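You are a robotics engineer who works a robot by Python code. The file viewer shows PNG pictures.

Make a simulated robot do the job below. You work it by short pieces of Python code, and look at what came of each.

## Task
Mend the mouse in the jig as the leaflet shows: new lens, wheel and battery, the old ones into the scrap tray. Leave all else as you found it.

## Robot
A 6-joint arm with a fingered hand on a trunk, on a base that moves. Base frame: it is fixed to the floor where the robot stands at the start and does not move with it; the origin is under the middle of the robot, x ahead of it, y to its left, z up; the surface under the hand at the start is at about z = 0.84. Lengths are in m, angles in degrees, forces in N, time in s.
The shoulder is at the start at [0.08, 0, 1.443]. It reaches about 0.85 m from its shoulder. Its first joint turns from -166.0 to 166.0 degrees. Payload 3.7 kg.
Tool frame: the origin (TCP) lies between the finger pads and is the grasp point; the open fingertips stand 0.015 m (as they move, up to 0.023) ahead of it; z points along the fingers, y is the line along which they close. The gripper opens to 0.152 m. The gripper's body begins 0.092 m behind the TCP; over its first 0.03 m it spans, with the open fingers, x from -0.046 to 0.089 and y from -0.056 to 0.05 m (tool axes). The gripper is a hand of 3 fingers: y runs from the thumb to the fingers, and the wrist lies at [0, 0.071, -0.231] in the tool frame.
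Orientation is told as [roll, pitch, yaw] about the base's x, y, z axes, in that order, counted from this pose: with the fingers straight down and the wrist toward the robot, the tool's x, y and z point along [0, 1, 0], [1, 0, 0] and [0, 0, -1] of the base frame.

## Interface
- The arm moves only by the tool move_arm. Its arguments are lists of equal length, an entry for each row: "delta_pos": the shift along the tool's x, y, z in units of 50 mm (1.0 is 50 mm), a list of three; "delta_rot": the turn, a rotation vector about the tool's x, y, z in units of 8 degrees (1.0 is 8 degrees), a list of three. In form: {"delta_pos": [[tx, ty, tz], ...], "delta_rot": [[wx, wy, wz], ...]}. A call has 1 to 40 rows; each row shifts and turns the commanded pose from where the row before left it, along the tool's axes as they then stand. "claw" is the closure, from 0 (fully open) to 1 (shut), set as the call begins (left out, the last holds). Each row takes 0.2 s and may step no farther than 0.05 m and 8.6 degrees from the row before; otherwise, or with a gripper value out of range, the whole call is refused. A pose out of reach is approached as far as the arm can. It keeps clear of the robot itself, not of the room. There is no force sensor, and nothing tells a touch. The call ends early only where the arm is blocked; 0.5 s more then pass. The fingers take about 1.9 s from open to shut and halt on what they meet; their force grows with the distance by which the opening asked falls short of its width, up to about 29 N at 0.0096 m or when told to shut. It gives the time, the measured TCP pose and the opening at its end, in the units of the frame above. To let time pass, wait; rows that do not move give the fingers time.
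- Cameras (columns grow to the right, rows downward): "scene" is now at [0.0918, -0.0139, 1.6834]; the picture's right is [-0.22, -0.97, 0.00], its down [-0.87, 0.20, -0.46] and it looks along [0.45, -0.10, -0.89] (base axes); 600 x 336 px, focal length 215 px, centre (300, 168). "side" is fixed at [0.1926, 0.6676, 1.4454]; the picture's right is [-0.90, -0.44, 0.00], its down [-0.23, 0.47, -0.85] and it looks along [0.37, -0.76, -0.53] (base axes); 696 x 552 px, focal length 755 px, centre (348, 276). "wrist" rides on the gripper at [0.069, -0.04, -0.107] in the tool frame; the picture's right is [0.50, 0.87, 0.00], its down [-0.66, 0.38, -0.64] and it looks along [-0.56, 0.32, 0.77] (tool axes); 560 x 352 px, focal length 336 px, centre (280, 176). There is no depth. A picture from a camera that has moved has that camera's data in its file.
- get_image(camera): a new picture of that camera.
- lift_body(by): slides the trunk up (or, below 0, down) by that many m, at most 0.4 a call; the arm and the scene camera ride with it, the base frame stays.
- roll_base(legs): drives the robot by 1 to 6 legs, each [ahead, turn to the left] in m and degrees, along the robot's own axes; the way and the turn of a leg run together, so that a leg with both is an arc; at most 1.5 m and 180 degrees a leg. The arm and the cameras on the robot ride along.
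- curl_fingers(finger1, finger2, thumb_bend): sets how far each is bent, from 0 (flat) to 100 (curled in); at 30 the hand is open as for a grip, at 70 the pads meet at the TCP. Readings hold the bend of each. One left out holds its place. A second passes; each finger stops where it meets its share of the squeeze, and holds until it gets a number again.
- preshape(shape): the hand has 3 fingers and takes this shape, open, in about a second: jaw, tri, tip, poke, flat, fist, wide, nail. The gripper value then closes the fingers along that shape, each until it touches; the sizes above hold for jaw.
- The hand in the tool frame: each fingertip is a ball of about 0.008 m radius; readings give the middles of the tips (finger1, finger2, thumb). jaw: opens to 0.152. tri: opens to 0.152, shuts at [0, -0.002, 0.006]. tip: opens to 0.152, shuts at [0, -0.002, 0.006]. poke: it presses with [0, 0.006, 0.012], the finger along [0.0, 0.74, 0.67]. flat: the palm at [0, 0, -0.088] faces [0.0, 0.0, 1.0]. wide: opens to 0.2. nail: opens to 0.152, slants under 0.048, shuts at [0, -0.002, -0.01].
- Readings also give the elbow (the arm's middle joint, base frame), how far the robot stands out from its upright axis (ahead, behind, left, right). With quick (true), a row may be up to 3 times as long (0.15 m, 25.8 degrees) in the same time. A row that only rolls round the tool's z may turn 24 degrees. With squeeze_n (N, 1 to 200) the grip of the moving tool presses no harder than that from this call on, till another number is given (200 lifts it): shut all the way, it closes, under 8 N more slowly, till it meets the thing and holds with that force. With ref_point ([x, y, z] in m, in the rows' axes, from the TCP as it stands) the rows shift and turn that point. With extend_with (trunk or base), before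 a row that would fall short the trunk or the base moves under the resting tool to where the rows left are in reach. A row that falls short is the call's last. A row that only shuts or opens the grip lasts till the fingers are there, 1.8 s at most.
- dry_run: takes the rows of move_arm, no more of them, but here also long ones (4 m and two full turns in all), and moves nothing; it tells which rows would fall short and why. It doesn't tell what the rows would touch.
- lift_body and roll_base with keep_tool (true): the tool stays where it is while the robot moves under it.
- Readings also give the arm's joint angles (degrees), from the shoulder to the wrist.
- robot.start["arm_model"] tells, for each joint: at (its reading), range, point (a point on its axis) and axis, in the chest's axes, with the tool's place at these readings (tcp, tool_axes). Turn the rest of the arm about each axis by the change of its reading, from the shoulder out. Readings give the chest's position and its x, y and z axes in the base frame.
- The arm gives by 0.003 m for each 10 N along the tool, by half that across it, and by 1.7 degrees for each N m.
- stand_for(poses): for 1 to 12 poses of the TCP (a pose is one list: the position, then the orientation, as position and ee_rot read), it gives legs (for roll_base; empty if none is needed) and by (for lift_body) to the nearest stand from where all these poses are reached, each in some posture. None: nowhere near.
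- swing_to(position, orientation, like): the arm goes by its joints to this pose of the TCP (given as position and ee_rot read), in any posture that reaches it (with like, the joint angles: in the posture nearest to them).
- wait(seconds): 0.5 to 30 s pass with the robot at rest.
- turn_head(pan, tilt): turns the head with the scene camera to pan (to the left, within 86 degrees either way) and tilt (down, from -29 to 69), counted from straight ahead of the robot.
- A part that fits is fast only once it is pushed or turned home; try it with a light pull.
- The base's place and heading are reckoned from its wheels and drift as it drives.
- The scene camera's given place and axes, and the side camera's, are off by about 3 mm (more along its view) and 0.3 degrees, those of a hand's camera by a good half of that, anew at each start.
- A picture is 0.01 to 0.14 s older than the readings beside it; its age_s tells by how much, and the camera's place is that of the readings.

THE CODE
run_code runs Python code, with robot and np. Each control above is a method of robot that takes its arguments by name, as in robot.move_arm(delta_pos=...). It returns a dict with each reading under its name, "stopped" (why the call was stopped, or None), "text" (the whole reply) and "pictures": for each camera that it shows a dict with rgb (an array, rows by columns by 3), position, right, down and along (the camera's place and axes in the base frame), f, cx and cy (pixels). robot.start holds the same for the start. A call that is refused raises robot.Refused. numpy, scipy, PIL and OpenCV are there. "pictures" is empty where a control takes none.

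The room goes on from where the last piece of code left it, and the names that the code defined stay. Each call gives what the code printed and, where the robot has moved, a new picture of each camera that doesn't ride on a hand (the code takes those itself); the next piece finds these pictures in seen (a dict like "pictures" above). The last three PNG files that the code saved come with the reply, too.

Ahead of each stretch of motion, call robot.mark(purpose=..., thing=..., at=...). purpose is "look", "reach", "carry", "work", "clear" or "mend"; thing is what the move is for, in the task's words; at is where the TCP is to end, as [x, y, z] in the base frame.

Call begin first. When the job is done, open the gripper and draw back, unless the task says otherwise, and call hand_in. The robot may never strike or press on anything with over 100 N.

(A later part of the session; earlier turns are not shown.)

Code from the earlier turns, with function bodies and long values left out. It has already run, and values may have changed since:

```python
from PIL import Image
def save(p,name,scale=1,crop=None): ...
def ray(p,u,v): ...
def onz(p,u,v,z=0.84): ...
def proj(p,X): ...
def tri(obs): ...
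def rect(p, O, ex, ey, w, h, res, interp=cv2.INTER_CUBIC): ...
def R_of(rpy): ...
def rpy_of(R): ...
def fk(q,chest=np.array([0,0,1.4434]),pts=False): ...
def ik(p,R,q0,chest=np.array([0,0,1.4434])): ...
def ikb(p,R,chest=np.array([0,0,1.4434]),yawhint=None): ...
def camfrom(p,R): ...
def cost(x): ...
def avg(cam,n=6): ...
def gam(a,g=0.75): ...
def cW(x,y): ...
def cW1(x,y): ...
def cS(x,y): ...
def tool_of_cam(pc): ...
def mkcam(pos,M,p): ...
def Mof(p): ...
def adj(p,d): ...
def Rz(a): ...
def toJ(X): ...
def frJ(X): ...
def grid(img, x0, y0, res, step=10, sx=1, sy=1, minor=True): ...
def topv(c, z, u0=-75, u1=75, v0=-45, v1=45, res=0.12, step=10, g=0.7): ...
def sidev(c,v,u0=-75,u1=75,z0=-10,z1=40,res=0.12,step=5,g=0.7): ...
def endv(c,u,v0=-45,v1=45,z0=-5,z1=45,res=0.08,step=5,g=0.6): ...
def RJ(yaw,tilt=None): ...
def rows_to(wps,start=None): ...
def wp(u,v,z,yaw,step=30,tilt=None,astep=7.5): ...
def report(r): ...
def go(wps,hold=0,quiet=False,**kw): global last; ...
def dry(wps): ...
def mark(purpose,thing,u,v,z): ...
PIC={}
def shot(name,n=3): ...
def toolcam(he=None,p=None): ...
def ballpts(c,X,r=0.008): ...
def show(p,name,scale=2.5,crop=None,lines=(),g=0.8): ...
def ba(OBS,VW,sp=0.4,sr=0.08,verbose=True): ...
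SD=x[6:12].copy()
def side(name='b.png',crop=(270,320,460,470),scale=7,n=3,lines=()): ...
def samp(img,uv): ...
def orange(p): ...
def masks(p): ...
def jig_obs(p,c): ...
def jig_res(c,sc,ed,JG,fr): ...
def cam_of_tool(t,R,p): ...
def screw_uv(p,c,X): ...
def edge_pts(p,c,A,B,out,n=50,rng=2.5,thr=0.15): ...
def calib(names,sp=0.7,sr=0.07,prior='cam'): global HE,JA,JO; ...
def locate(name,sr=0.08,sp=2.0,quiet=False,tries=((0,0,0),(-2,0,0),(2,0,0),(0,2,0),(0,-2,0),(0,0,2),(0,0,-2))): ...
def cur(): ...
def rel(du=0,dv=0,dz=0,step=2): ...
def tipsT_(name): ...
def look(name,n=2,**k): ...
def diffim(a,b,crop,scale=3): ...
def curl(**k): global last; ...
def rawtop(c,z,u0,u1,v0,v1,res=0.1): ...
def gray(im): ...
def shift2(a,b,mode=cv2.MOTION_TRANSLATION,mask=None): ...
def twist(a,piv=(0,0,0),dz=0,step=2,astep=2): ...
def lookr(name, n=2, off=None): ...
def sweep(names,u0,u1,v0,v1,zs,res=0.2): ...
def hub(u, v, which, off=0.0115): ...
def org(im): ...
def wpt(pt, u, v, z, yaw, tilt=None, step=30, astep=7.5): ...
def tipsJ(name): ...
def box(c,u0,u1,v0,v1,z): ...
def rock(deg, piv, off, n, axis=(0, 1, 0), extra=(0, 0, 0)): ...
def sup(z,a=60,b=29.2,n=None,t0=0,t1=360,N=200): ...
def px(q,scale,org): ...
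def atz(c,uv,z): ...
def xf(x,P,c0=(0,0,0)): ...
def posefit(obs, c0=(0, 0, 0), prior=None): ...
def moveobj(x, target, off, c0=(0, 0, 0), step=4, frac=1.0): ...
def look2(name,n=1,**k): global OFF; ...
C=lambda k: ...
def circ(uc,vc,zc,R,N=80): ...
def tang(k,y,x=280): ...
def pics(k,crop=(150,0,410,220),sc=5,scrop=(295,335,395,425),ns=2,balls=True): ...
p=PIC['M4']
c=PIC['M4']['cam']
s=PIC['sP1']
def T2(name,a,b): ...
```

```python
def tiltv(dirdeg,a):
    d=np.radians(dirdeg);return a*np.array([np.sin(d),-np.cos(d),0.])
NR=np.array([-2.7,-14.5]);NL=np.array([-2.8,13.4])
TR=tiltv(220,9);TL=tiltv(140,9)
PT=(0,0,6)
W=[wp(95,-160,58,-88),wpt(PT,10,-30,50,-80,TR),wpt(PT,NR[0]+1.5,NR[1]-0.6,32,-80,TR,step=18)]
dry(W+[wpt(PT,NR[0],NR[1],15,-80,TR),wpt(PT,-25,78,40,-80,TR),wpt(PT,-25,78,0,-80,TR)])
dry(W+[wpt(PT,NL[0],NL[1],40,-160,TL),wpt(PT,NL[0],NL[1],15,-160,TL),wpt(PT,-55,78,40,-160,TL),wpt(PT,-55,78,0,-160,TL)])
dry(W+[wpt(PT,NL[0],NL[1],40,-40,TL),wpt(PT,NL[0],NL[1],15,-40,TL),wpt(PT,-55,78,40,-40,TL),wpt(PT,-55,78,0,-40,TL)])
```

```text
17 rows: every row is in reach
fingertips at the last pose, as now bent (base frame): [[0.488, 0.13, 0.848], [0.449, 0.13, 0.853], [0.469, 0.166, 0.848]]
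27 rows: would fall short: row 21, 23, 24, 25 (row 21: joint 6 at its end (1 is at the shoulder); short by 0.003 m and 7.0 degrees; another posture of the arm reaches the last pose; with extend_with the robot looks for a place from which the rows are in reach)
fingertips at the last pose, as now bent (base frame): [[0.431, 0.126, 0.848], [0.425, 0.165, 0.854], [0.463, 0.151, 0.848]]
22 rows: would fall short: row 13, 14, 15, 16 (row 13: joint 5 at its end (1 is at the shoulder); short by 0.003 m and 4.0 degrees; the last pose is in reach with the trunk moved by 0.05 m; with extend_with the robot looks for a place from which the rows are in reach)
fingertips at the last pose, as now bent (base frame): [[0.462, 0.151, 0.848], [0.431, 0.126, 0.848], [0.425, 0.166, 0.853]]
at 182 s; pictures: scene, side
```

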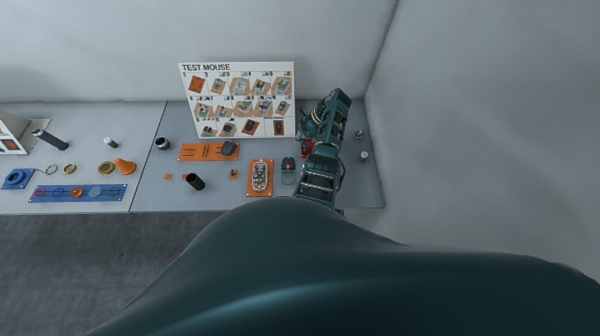

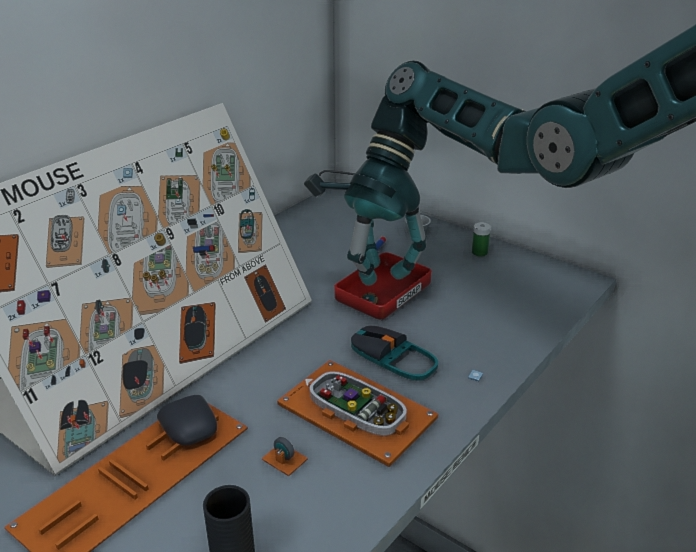

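```python
mark('reach','right nut',-2,-14.5,23)
W=[wp(95,-160,58,-88),wpt(PT,10,-32,48,-80,TR),wpt(PT,NR[0]+1.5,NR[1]-0.8,30,-80,TR,step=16)]
r=go(W,claw=0.905,squeeze_n=10)
p=look2('Q0',n=2)
pics('Q0',scrop=(310,340,410,430))
```

```text
t 184.0 stop None | cmdJ [ -0.5 -14.7  35.9] measJ [  0.7 -14.4  35.7] rot err [-0.3 -0.2 -0.1] 
  grip 0.0142 tip bend [66.0, 66.0, 66.0] tip r [15.  14.  15.9] tip z [5.6 6.3 5.6] 
  q [0.8, 22.3, 0.0, 83.3, 37.5, -108.1, 105.0] chest [0.0, -0.0002, 1.3848]
Q0 cmd [ -0.5 -14.7  35.9] true [ -1.45 -14.01  35.21] true-cmd [-0.97  0.69 -0.72] rot [-0.   -0.06 -0.16] n 1 57 rms 0.59
[[11.7, -20.3, 28.6], [-13.2, -23.2, 31.2], [-4.4, 1.1, 28.4]]
[[11.7, -20.3, 28.6], [-13.2, -23.2, 31.2], [-4.4, 1.1, 28.4]]
at 184 s; pictures: scene, side, a.png, b.png
```

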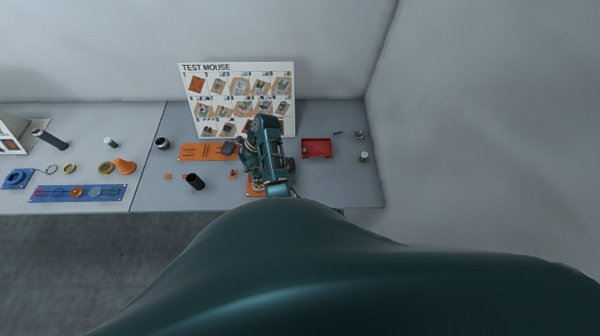

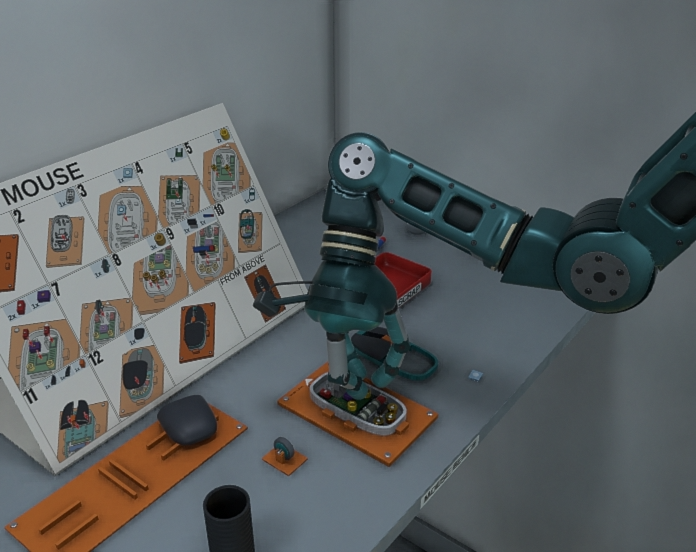

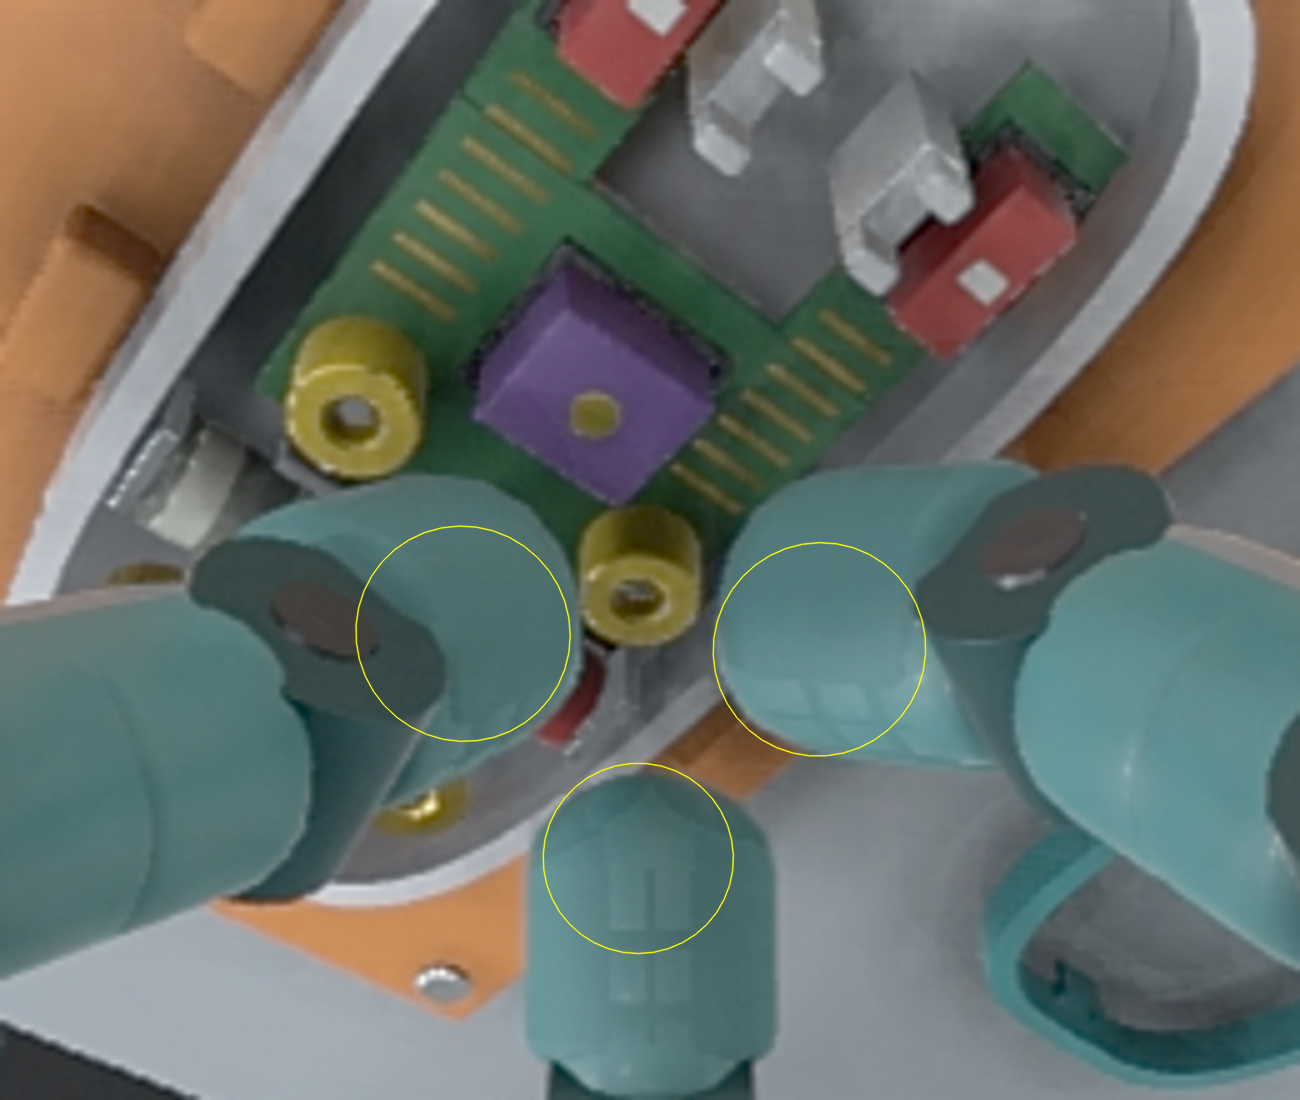

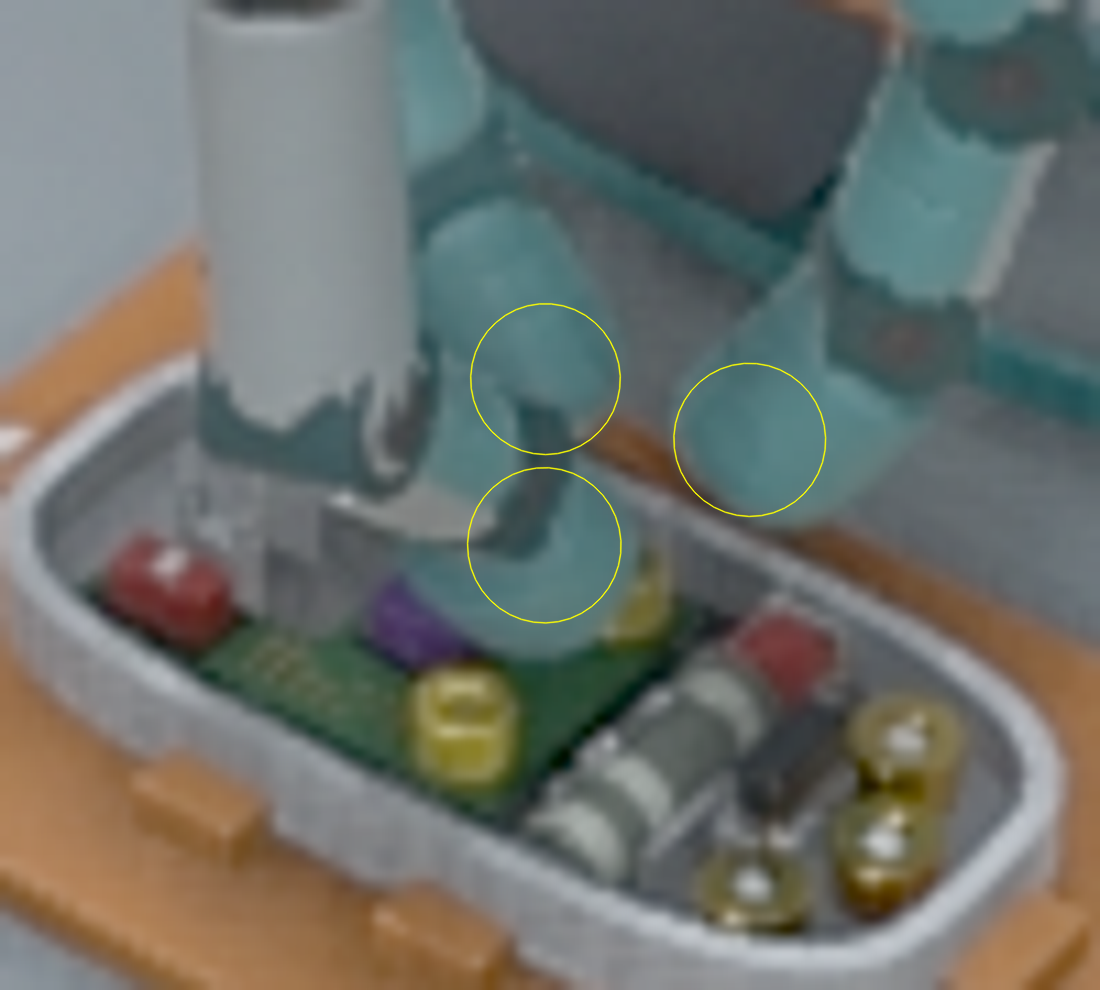

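```python
c=C('Q0')
print('nutR',atz(c,px((639,597),5,(150,0)),14.3).round(1),'nutL',atz(c,px((353,418),5,(150,0)),14.3).round(1),'sensor',atz(c,px((595,414),5,(150,0)),14.2).round(1))
print('pcb corners',[atz(c,px(q,5,(150,0)),7.3).round(1) for q in [(256,381),(1030,62),(1128,157),(590,185),(780,325)]])
Image.fromarray(topv(c,14.3,-25,50,-32,32,0.06,5,0.6)).save('c.png')
```

```text
nutR [ -2.2 -14.1  14.3] nutL [-2.7 13.9 14.3] sensor [ 9.4 -0.2 14.2]
pcb corners [array([-9.2, 19.7,  7.3]), array([46.7, -8.4,  7.3]), array([ 46.8, -19. ,   7.3]), array([20.5,  9.3,  7.3]), array([21.1, -9. ,  7.3])]
at 184 s; pictures: c.png
```

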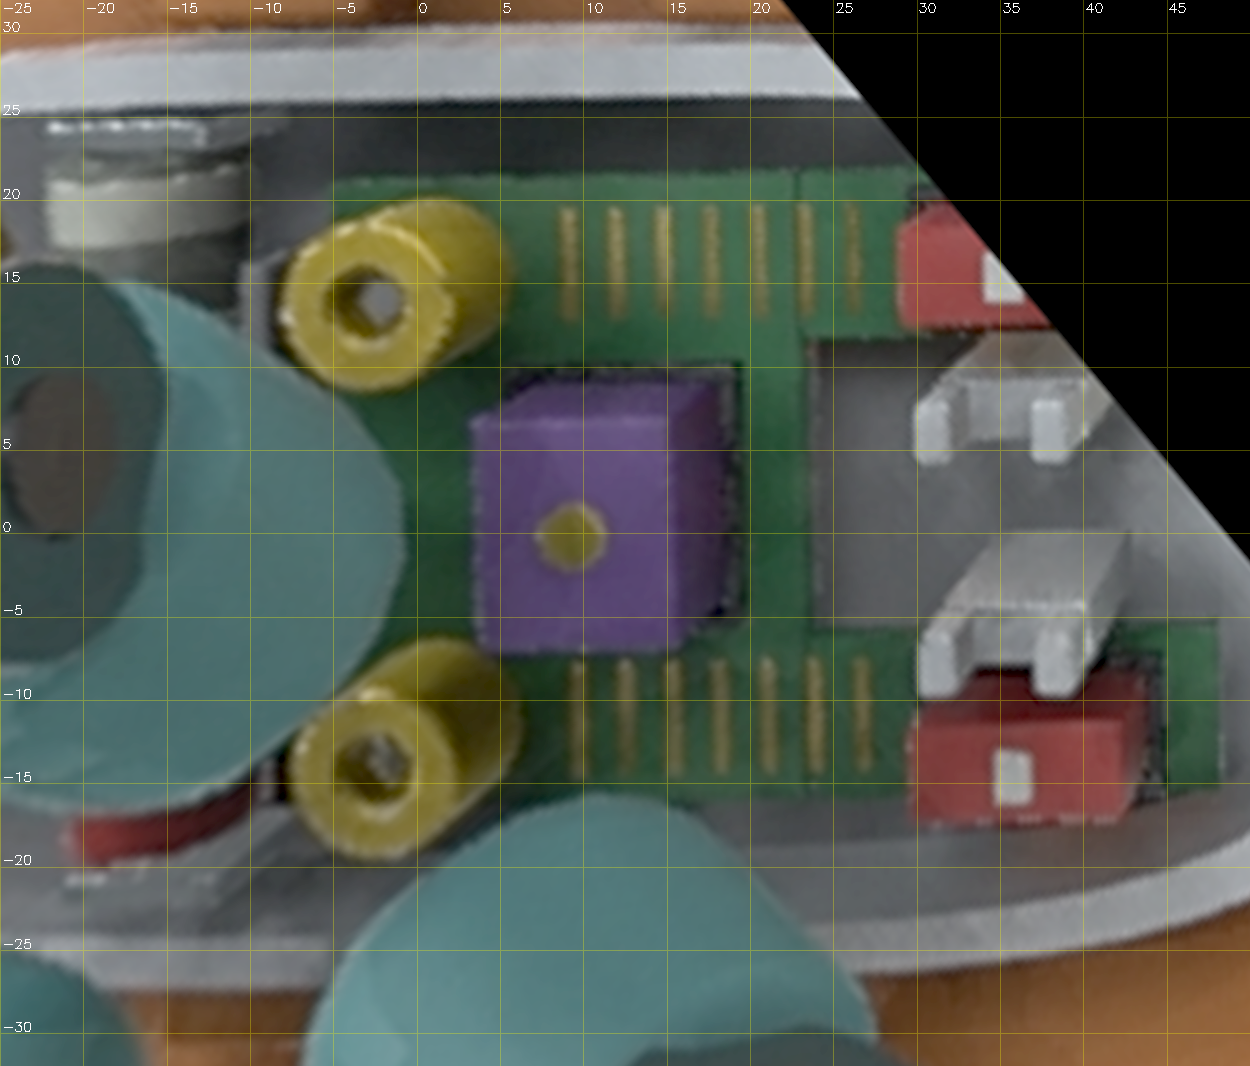

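```python
r=go([rel(-0.2,0,-8,8),rel(-0.2,0,-12.5,3)])
p=look2('Q1',n=2)
pics('Q1',scrop=(310,340,410,430))
```

```text
t 185.1 stop None | cmdJ [ -0.7 -14.7  23.4] measJ [ -0.6 -14.6  23.9] rot err [-0.1 -0.2 -0.1] 
  grip 0.0144 tip bend [67.0, 66.0, 66.0] tip r [15.3 14.  15. ] tip z [5.9 6.3 6.1] 
  q [0.9, 22.0, 0.0, 81.2, 37.1, -106.1, 103.4] chest [-0.0002, -0.0005, 1.3849]
Q1 cmd [ -0.7 -14.7  23.4] true [ -2.11 -14.05  23.23] true-cmd [-1.43  0.65 -0.2 ] rot [-0.02 -0.3  -0.17] n 1 65 rms 0.63
[[11.7, -19.4, 16.2], [-13.8, -23.2, 19.1], [-5.8, -0.0, 16.1]]
[[11.7, -19.4, 16.2], [-13.8, -23.2, 19.1], [-5.8, -0.0, 16.1]]
at 185 s; pictures: scene, side, a.png, b.png
```

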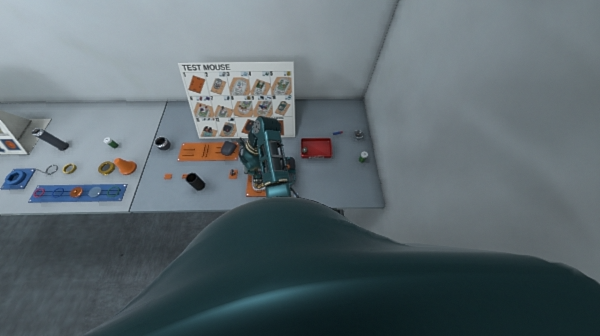

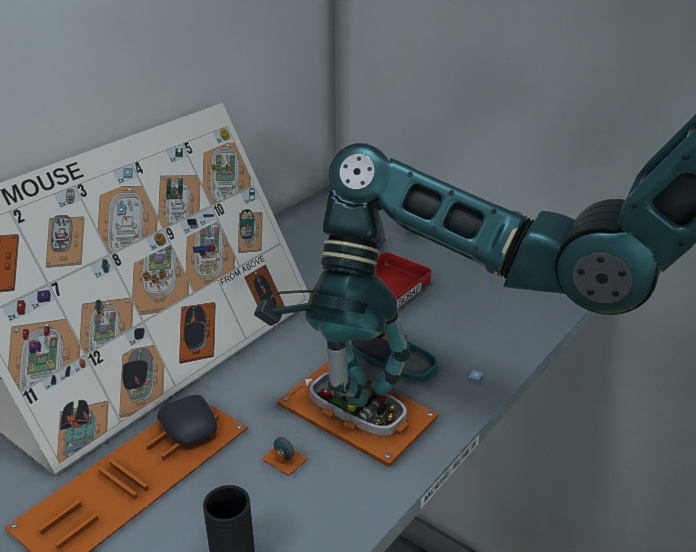

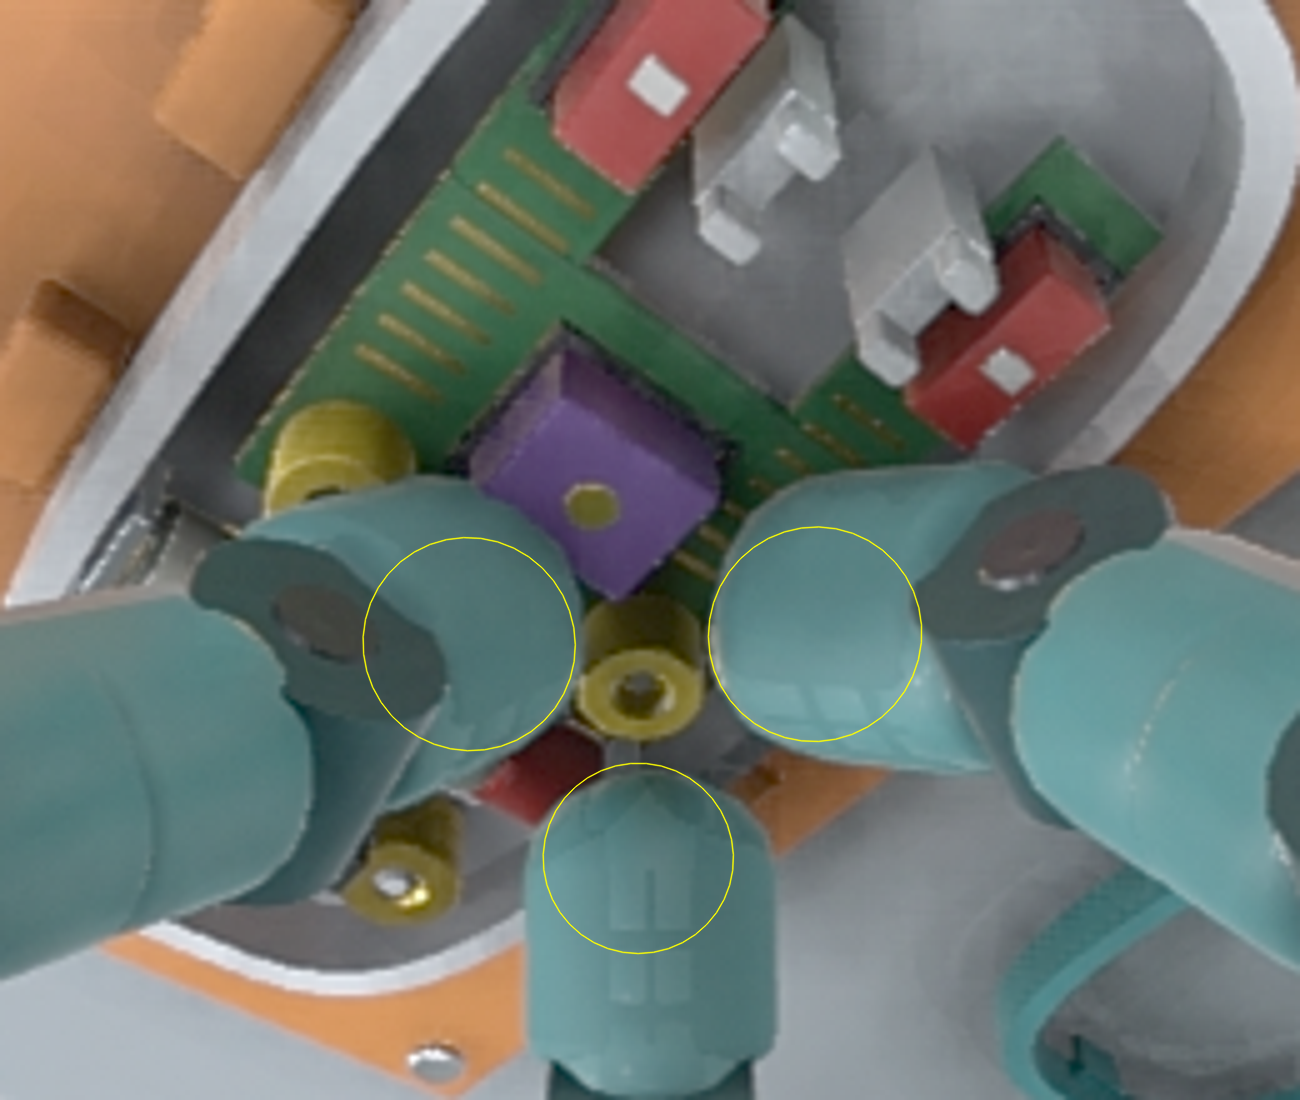

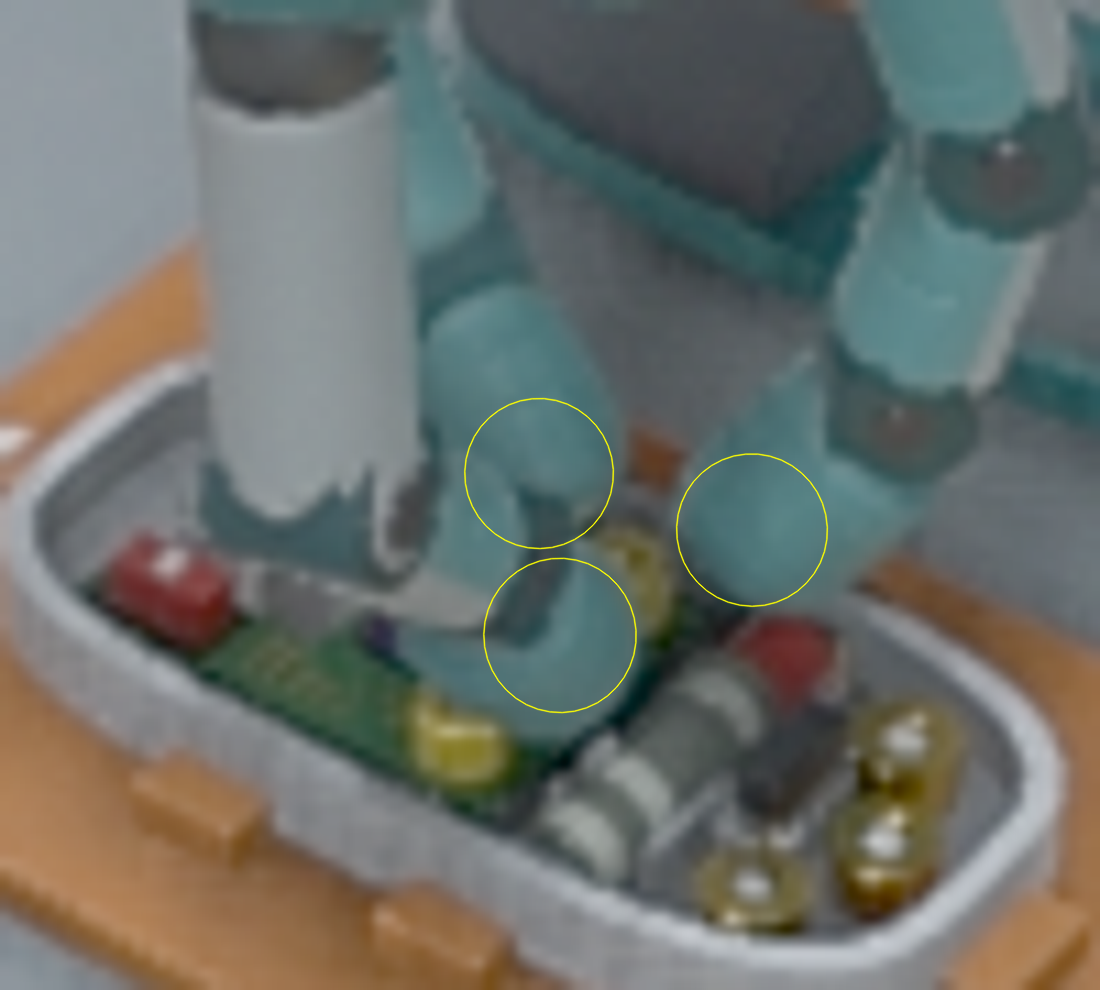

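```python
r=go([rel(0.5,0,-1.5,2)])
r=go([],hold=3,claw=1,squeeze_n=10)
p=look2('Q2',n=1)
mark('work','right nut',-0.2,-14.7,28)
r=go([rel(0,0,5.0,1.7)])
p=look2('Q3',n=2)
pics('Q3',scrop=(310,340,410,430))
```

```text
t 185.8 stop None | cmdJ [ -0.2 -14.7  21.9] measJ [ -0.6 -13.9  24.8] rot err [ 0.  -0.3 -0.1] 
  grip 0.0132 tip bend [67.0, 66.0, 67.0] tip r [14.9 14.  14.3] tip z [6.3 6.3 6.2] 
  q [0.9, 22.1, 0.0, 80.9, 37.2, -105.9, 103.2] chest [-0.0017, 0.0002, 1.385]
t 187.0 stop None | cmdJ [ -0.2 -14.7  21.9] measJ [ -0.  -13.1  24.1] rot err [-0.1 -0.3 -0.1] 
  grip 0.0045 tip bend [71.0, 71.0, 69.0] tip r [ 8.   6.8 10.2] tip z [5.5 5.4 6.3] 
  q [0.9, 22.1, 0.0, 81.1, 37.2, -106.1, 103.3] chest [-0.0019, 0.0003, 1.385]
Q2 cmd [ -0.2 -14.7  21.9] true [ -1.87 -14.24  23.83] true-cmd [-1.68  0.45  1.9 ] rot [-0.01 -0.28 -0.18] n 1 64 rms 0.33
[[5.2, -17.1, 17.7], [-7.8, -18.8, 19.5], [-4.7, -4.9, 16.8]]
[[5.2, -17.1, 17.7], [-7.8, -18.8, 19.5], [-4.7, -4.9, 16.8]]
t 188.1 stop None | cmdJ [ -0.2 -14.7  26.9] measJ [ -0.1 -13.3  24.7] rot err [-0.2 -0.2 -0.2] 
  grip 0.0034 tip bend [71.0, 71.0, 69.0] tip r [6.9 6.8 6.2] tip z [5.1 5.4 3.6] 
  q [0.9, 22.1, 0.0, 81.7, 37.2, -106.5, 103.7] chest [0.0003, 0.0009, 1.3856]
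Q3 cmd [ -0.2 -14.7  26.9] true [ -1.87 -14.23  25.51] true-cmd [-1.69  0.46 -1.42] rot [-0.02 -0.25 -0.19] n 1 61 rms 0.55
[[4.1, -16.9, 19.9], [-7.8, -18.8, 21.2], [-3.5, -8.5, 21.5]]
[[4.1, -16.9, 19.9], [-7.8, -18.8, 21.2], [-3.5, -8.5, 21.5]]
at 188 s; pictures: scene, side, a.png, b.png
```

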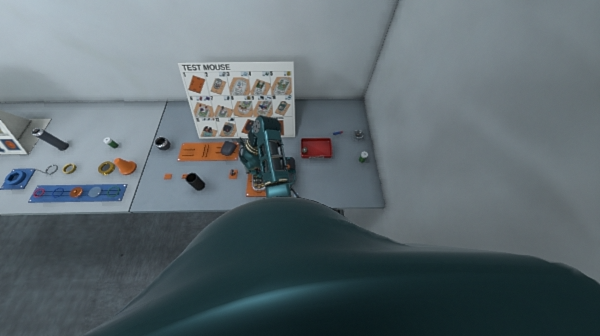

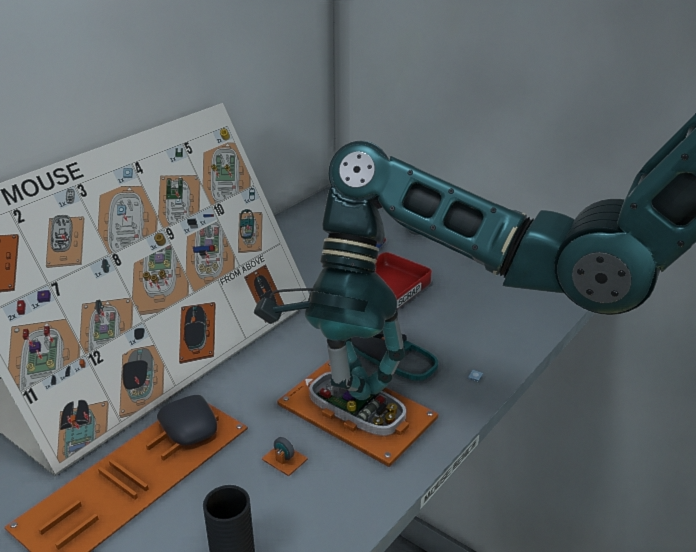

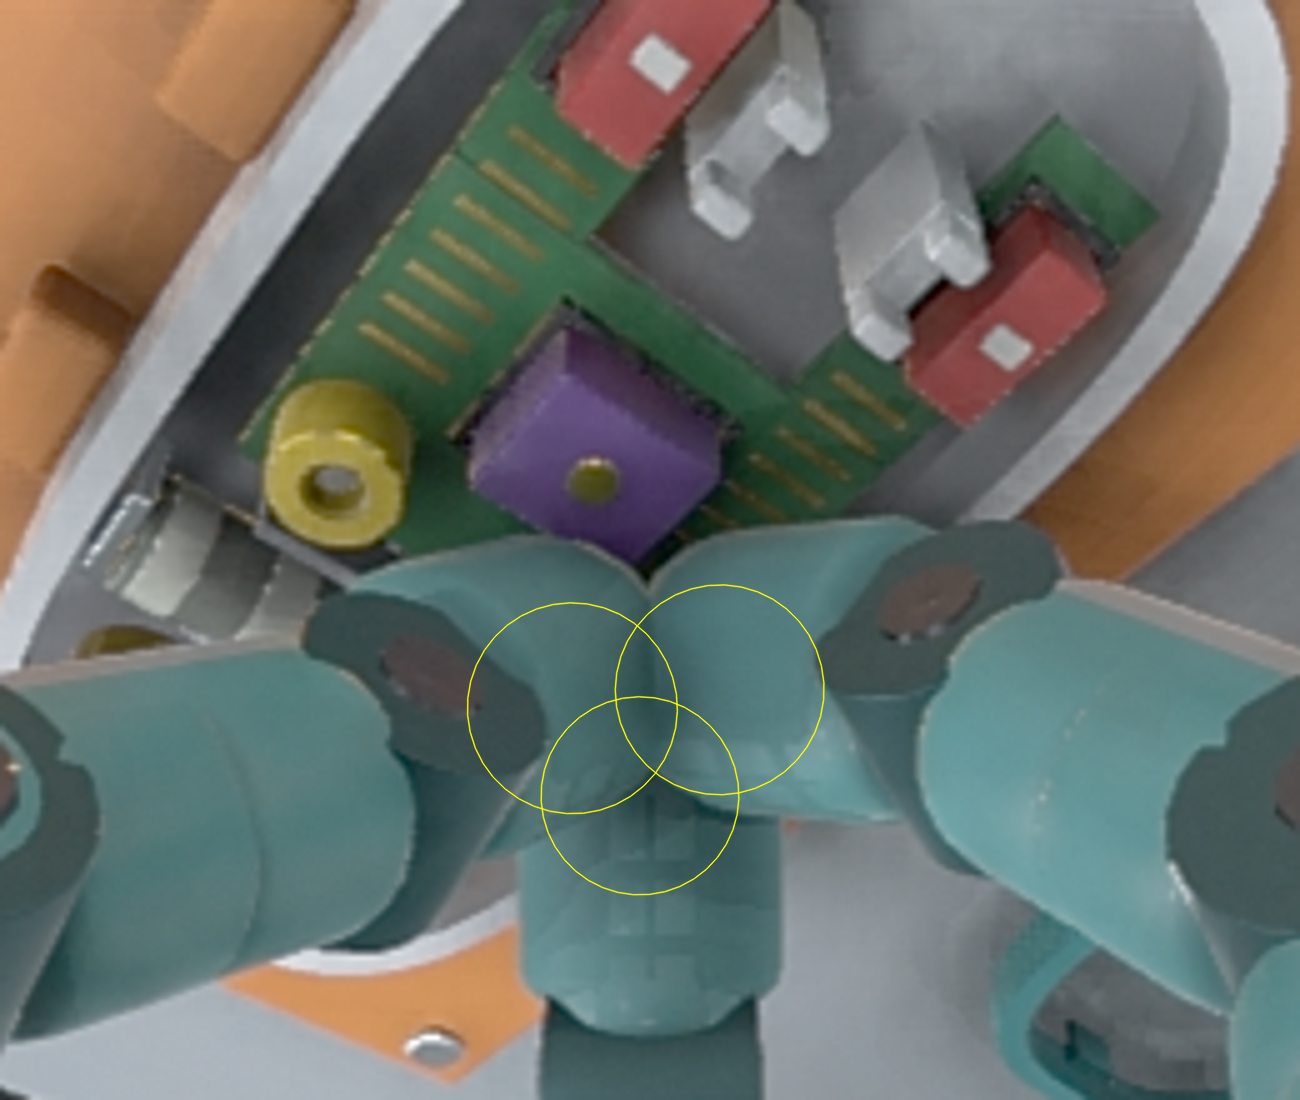

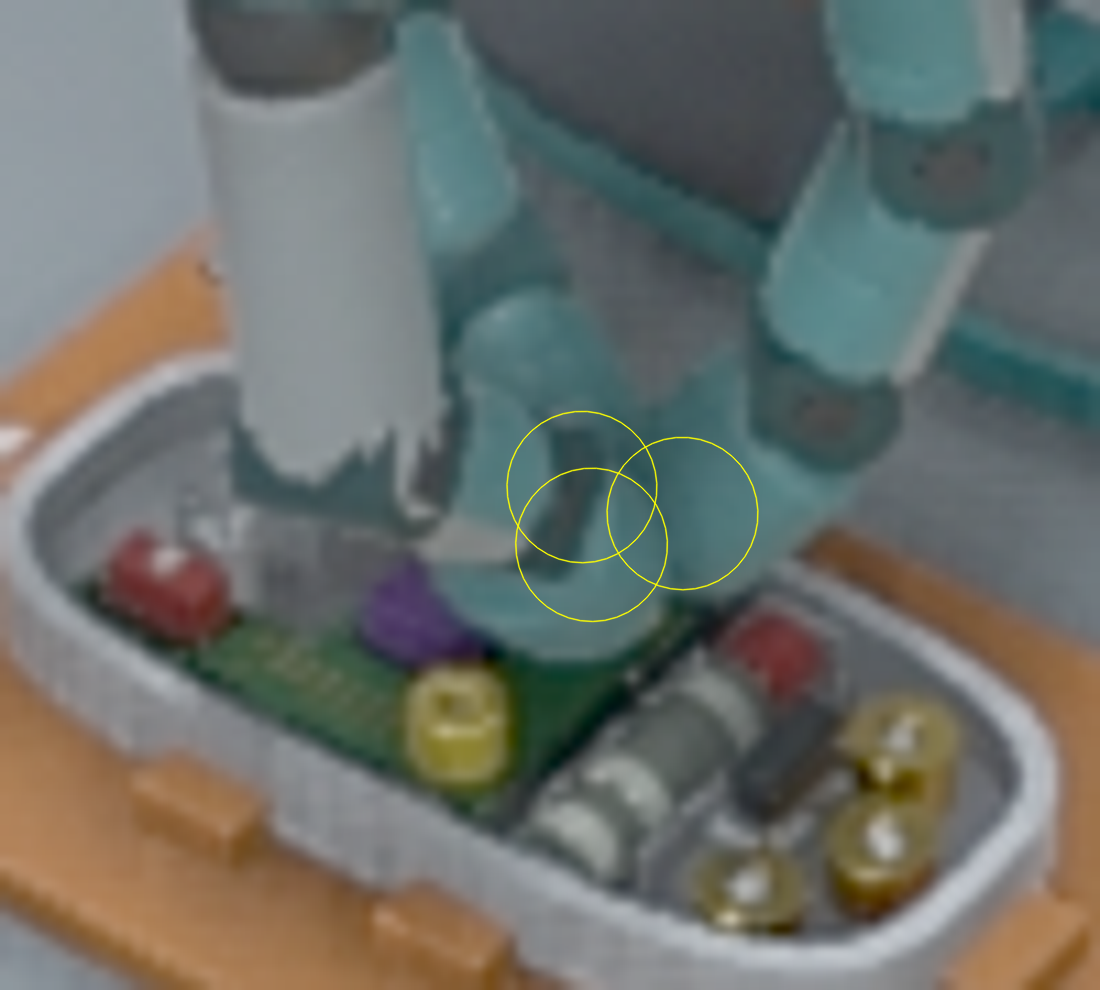

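```python
r=go([rel(0,0,7.0,2.4)])
p=look2('Q4',n=2)
pics('Q4',scrop=(310,340,410,430))
```

```text
t 189.2 stop None | cmdJ [ -0.2 -14.7  33.9] measJ [  0.4 -14.6  33. ] rot err [-0.2 -0.2 -0.2] 
  grip 0.0 tip bend [71.0, 71.0, 70.0] tip r [7.6 7.3 6.7] tip z [6.  6.  5.8] 
  q [0.9, 22.3, 0.0, 82.9, 37.5, -107.7, 104.6] chest [0.0005, 0.0009, 1.3856]
Q4 cmd [ -0.2 -14.7  33.9] true [ -0.94 -14.28  32.92] true-cmd [-0.76  0.42 -1.01] rot [-0.01 -0.05 -0.18] n 0 55 rms 0.29
[[5.3, -17.9, 26.5], [-7.6, -19.0, 28.1], [-2.2, -8.2, 26.6]]
[[5.3, -17.9, 26.5], [-7.6, -19.0, 28.1], [-2.2, -8.2, 26.6]]
at 189 s; pictures: scene, side, a.png, b.png
```

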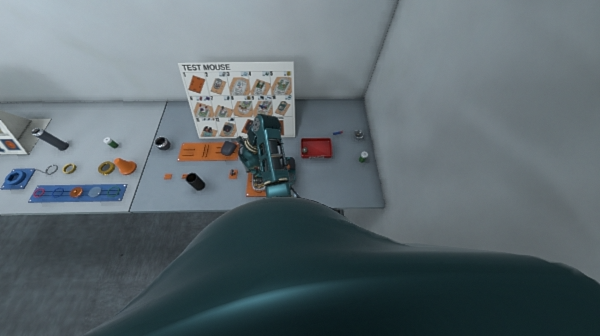

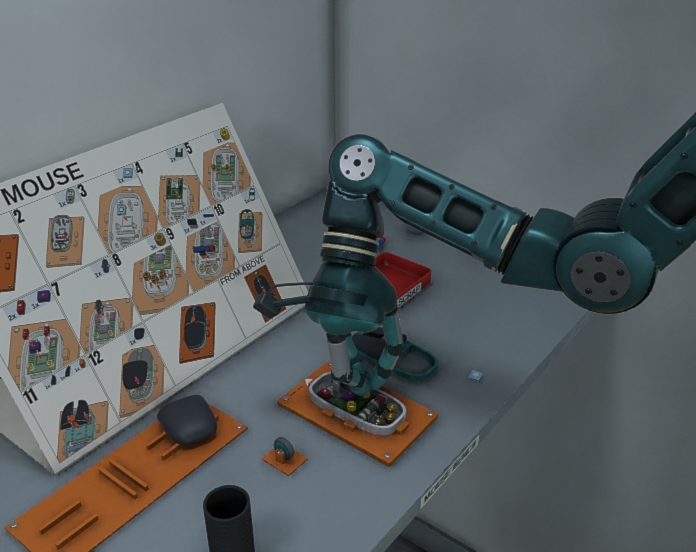

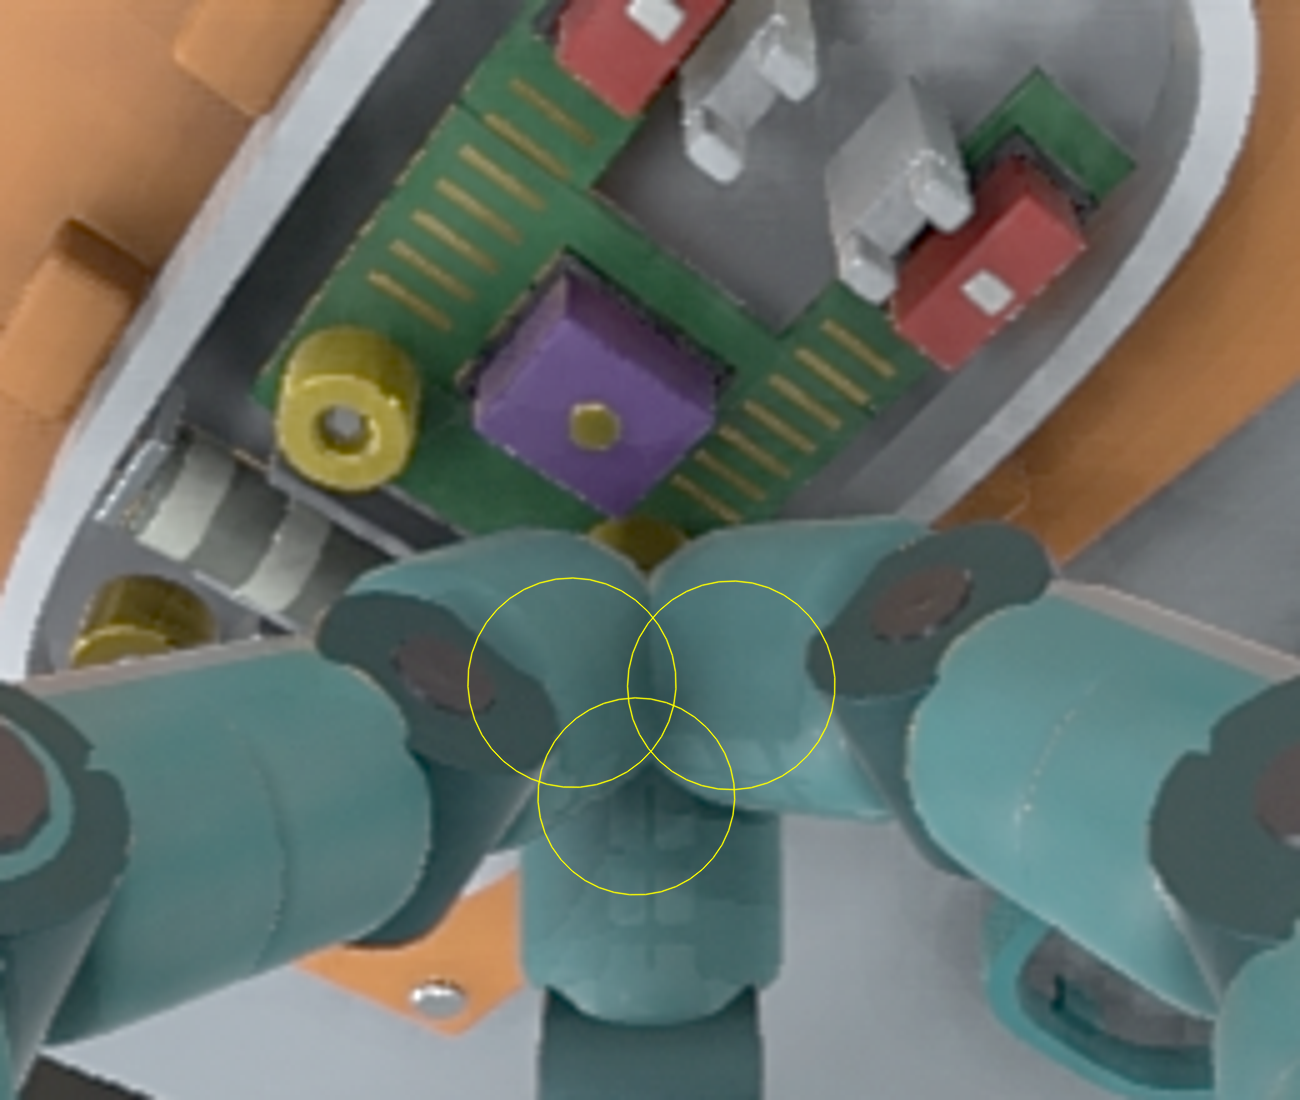

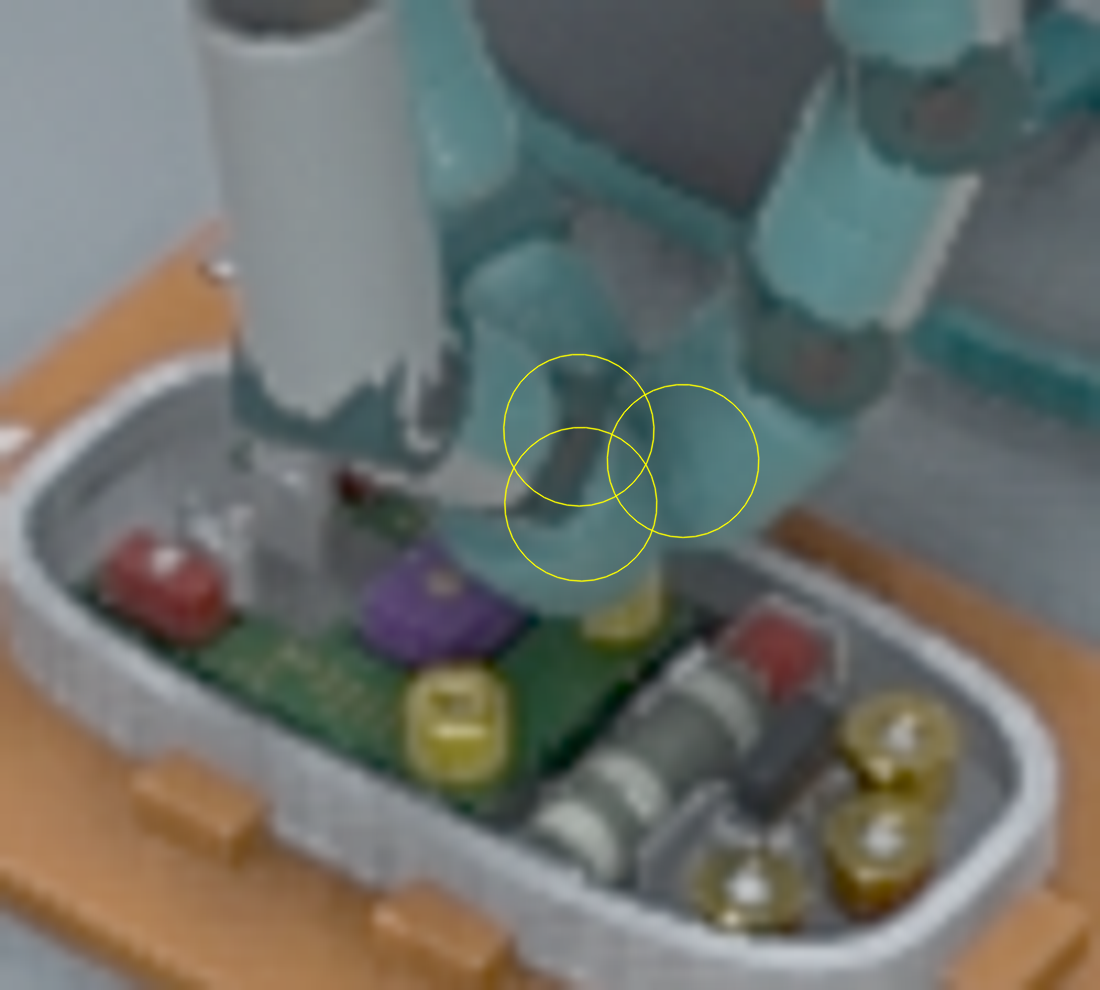

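```python
am=robot.start['arm_model']
print([ (j['range']) for j in am['joints']] if 'joints' in am else am)
c=C('Q4')
print('nutL',atz(c,px((345,430),5,(150,0)),14.3).round(1),'sensor',atz(c,px((595,426),5,(150,0)),14.2).round(1))
for yaw,a in ((-70,13),(-72,12),(-75,13)):
    T=tiltv(yaw+300,a)
    dry([wpt(PT,-2,-14,26,yaw,T),wpt(PT,-2,-14,15,yaw,T),wpt(PT,-2,-14,19,yaw,None),wpt(PT,-2,-14,40,yaw,None)])
for k in ['Q1','Q2','Q3','Q4']: print(k,PIC[k]['read']['fingertips'],PIC[k]['read']['grip_width'])
p=PIC['Q2'];show(p,'a.png',5,(150,0,410,220),(),0.6)
```

```text
{'at': [-25.88, 77.03, 0.0, 2.29, 18.05, -115.17, 28.27], 'range': [[-164.0, 164.0], [-66.0, 124.0], [0.0, 0.0], [2.0, 147.0], [-164.0, 164.0], [-115.0, 55.0], [-172.0, 172.0]], 'point': [[0.0799, -0.0001, 0.0983], [0.0799, -0.0001, 0.0001], [0.1697, 0.0434, -0.0229], [0.3863, 0.1485, -0.0423], [0.4545, 0.1815, -0.0923], [0.6118, 0.2579, -0.1253], [0.5669, 0.2579, -0.179]], 'axis': [[0.0, 0.0001, -1.0], [0.4364, -0.8997, -0.0001], [0.0, 0.0, 0.0], [0.4364, -0.8997, -0.0001], [0.8842, 0.4289, -0.1852], [0.3633, -0.8805, -0.3046], [-0.6418, 0.0005, -0.7668]], 'slides': [False, False, False, False, False, False, False], 'tcp': [0.5414, 0.258, -0.3559], 'tool_axes': [[-0.0001, 1.0, 0.0007], [1.0, 0.0001, 0.0013], [0.0013, 0.0007, -1.0]]}
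nutL [-2.  14.1 14.3] sensor [10.3 -0.2 14.2]
6 rows: every row is in reach
fingertips at the last pose, as now bent (base frame): [[0.479, 0.044, 0.89], [0.467, 0.043, 0.89], [0.472, 0.054, 0.89]]
6 rows: every row is in reach
fingertips at the last pose, as now bent (base frame): [[0.479, 0.044, 0.89], [0.467, 0.043, 0.89], [0.472, 0.054, 0.89]]
5 rows: every row is in reach
fingertips at the last pose, as now bent (base frame): [[0.479, 0.043, 0.89], [0.467, 0.043, 0.89], [0.472, 0.054, 0.89]]
Q1 [[0.0135, 0.0071, 0.0059], [-0.0124, 0.0066, 0.0063], [-0.0004, -0.015, 0.0061]] 0.0144
Q2 [[0.0072, 0.0036, 0.0055], [-0.006, 0.0031, 0.0054], [-0.0003, -0.0102, 0.0063]] 0.0045
Q3 [[0.0061, 0.0032, 0.0051], [-0.006, 0.0031, 0.0054], [-0.0001, -0.0062, 0.0036]] 0.0034
Q4 [[0.0064, 0.0041, 0.006], [-0.0066, 0.0031, 0.006], [0.0006, -0.0067, 0.0058]] 0.0
at 189 s; pictures: scene, side, a.png
```

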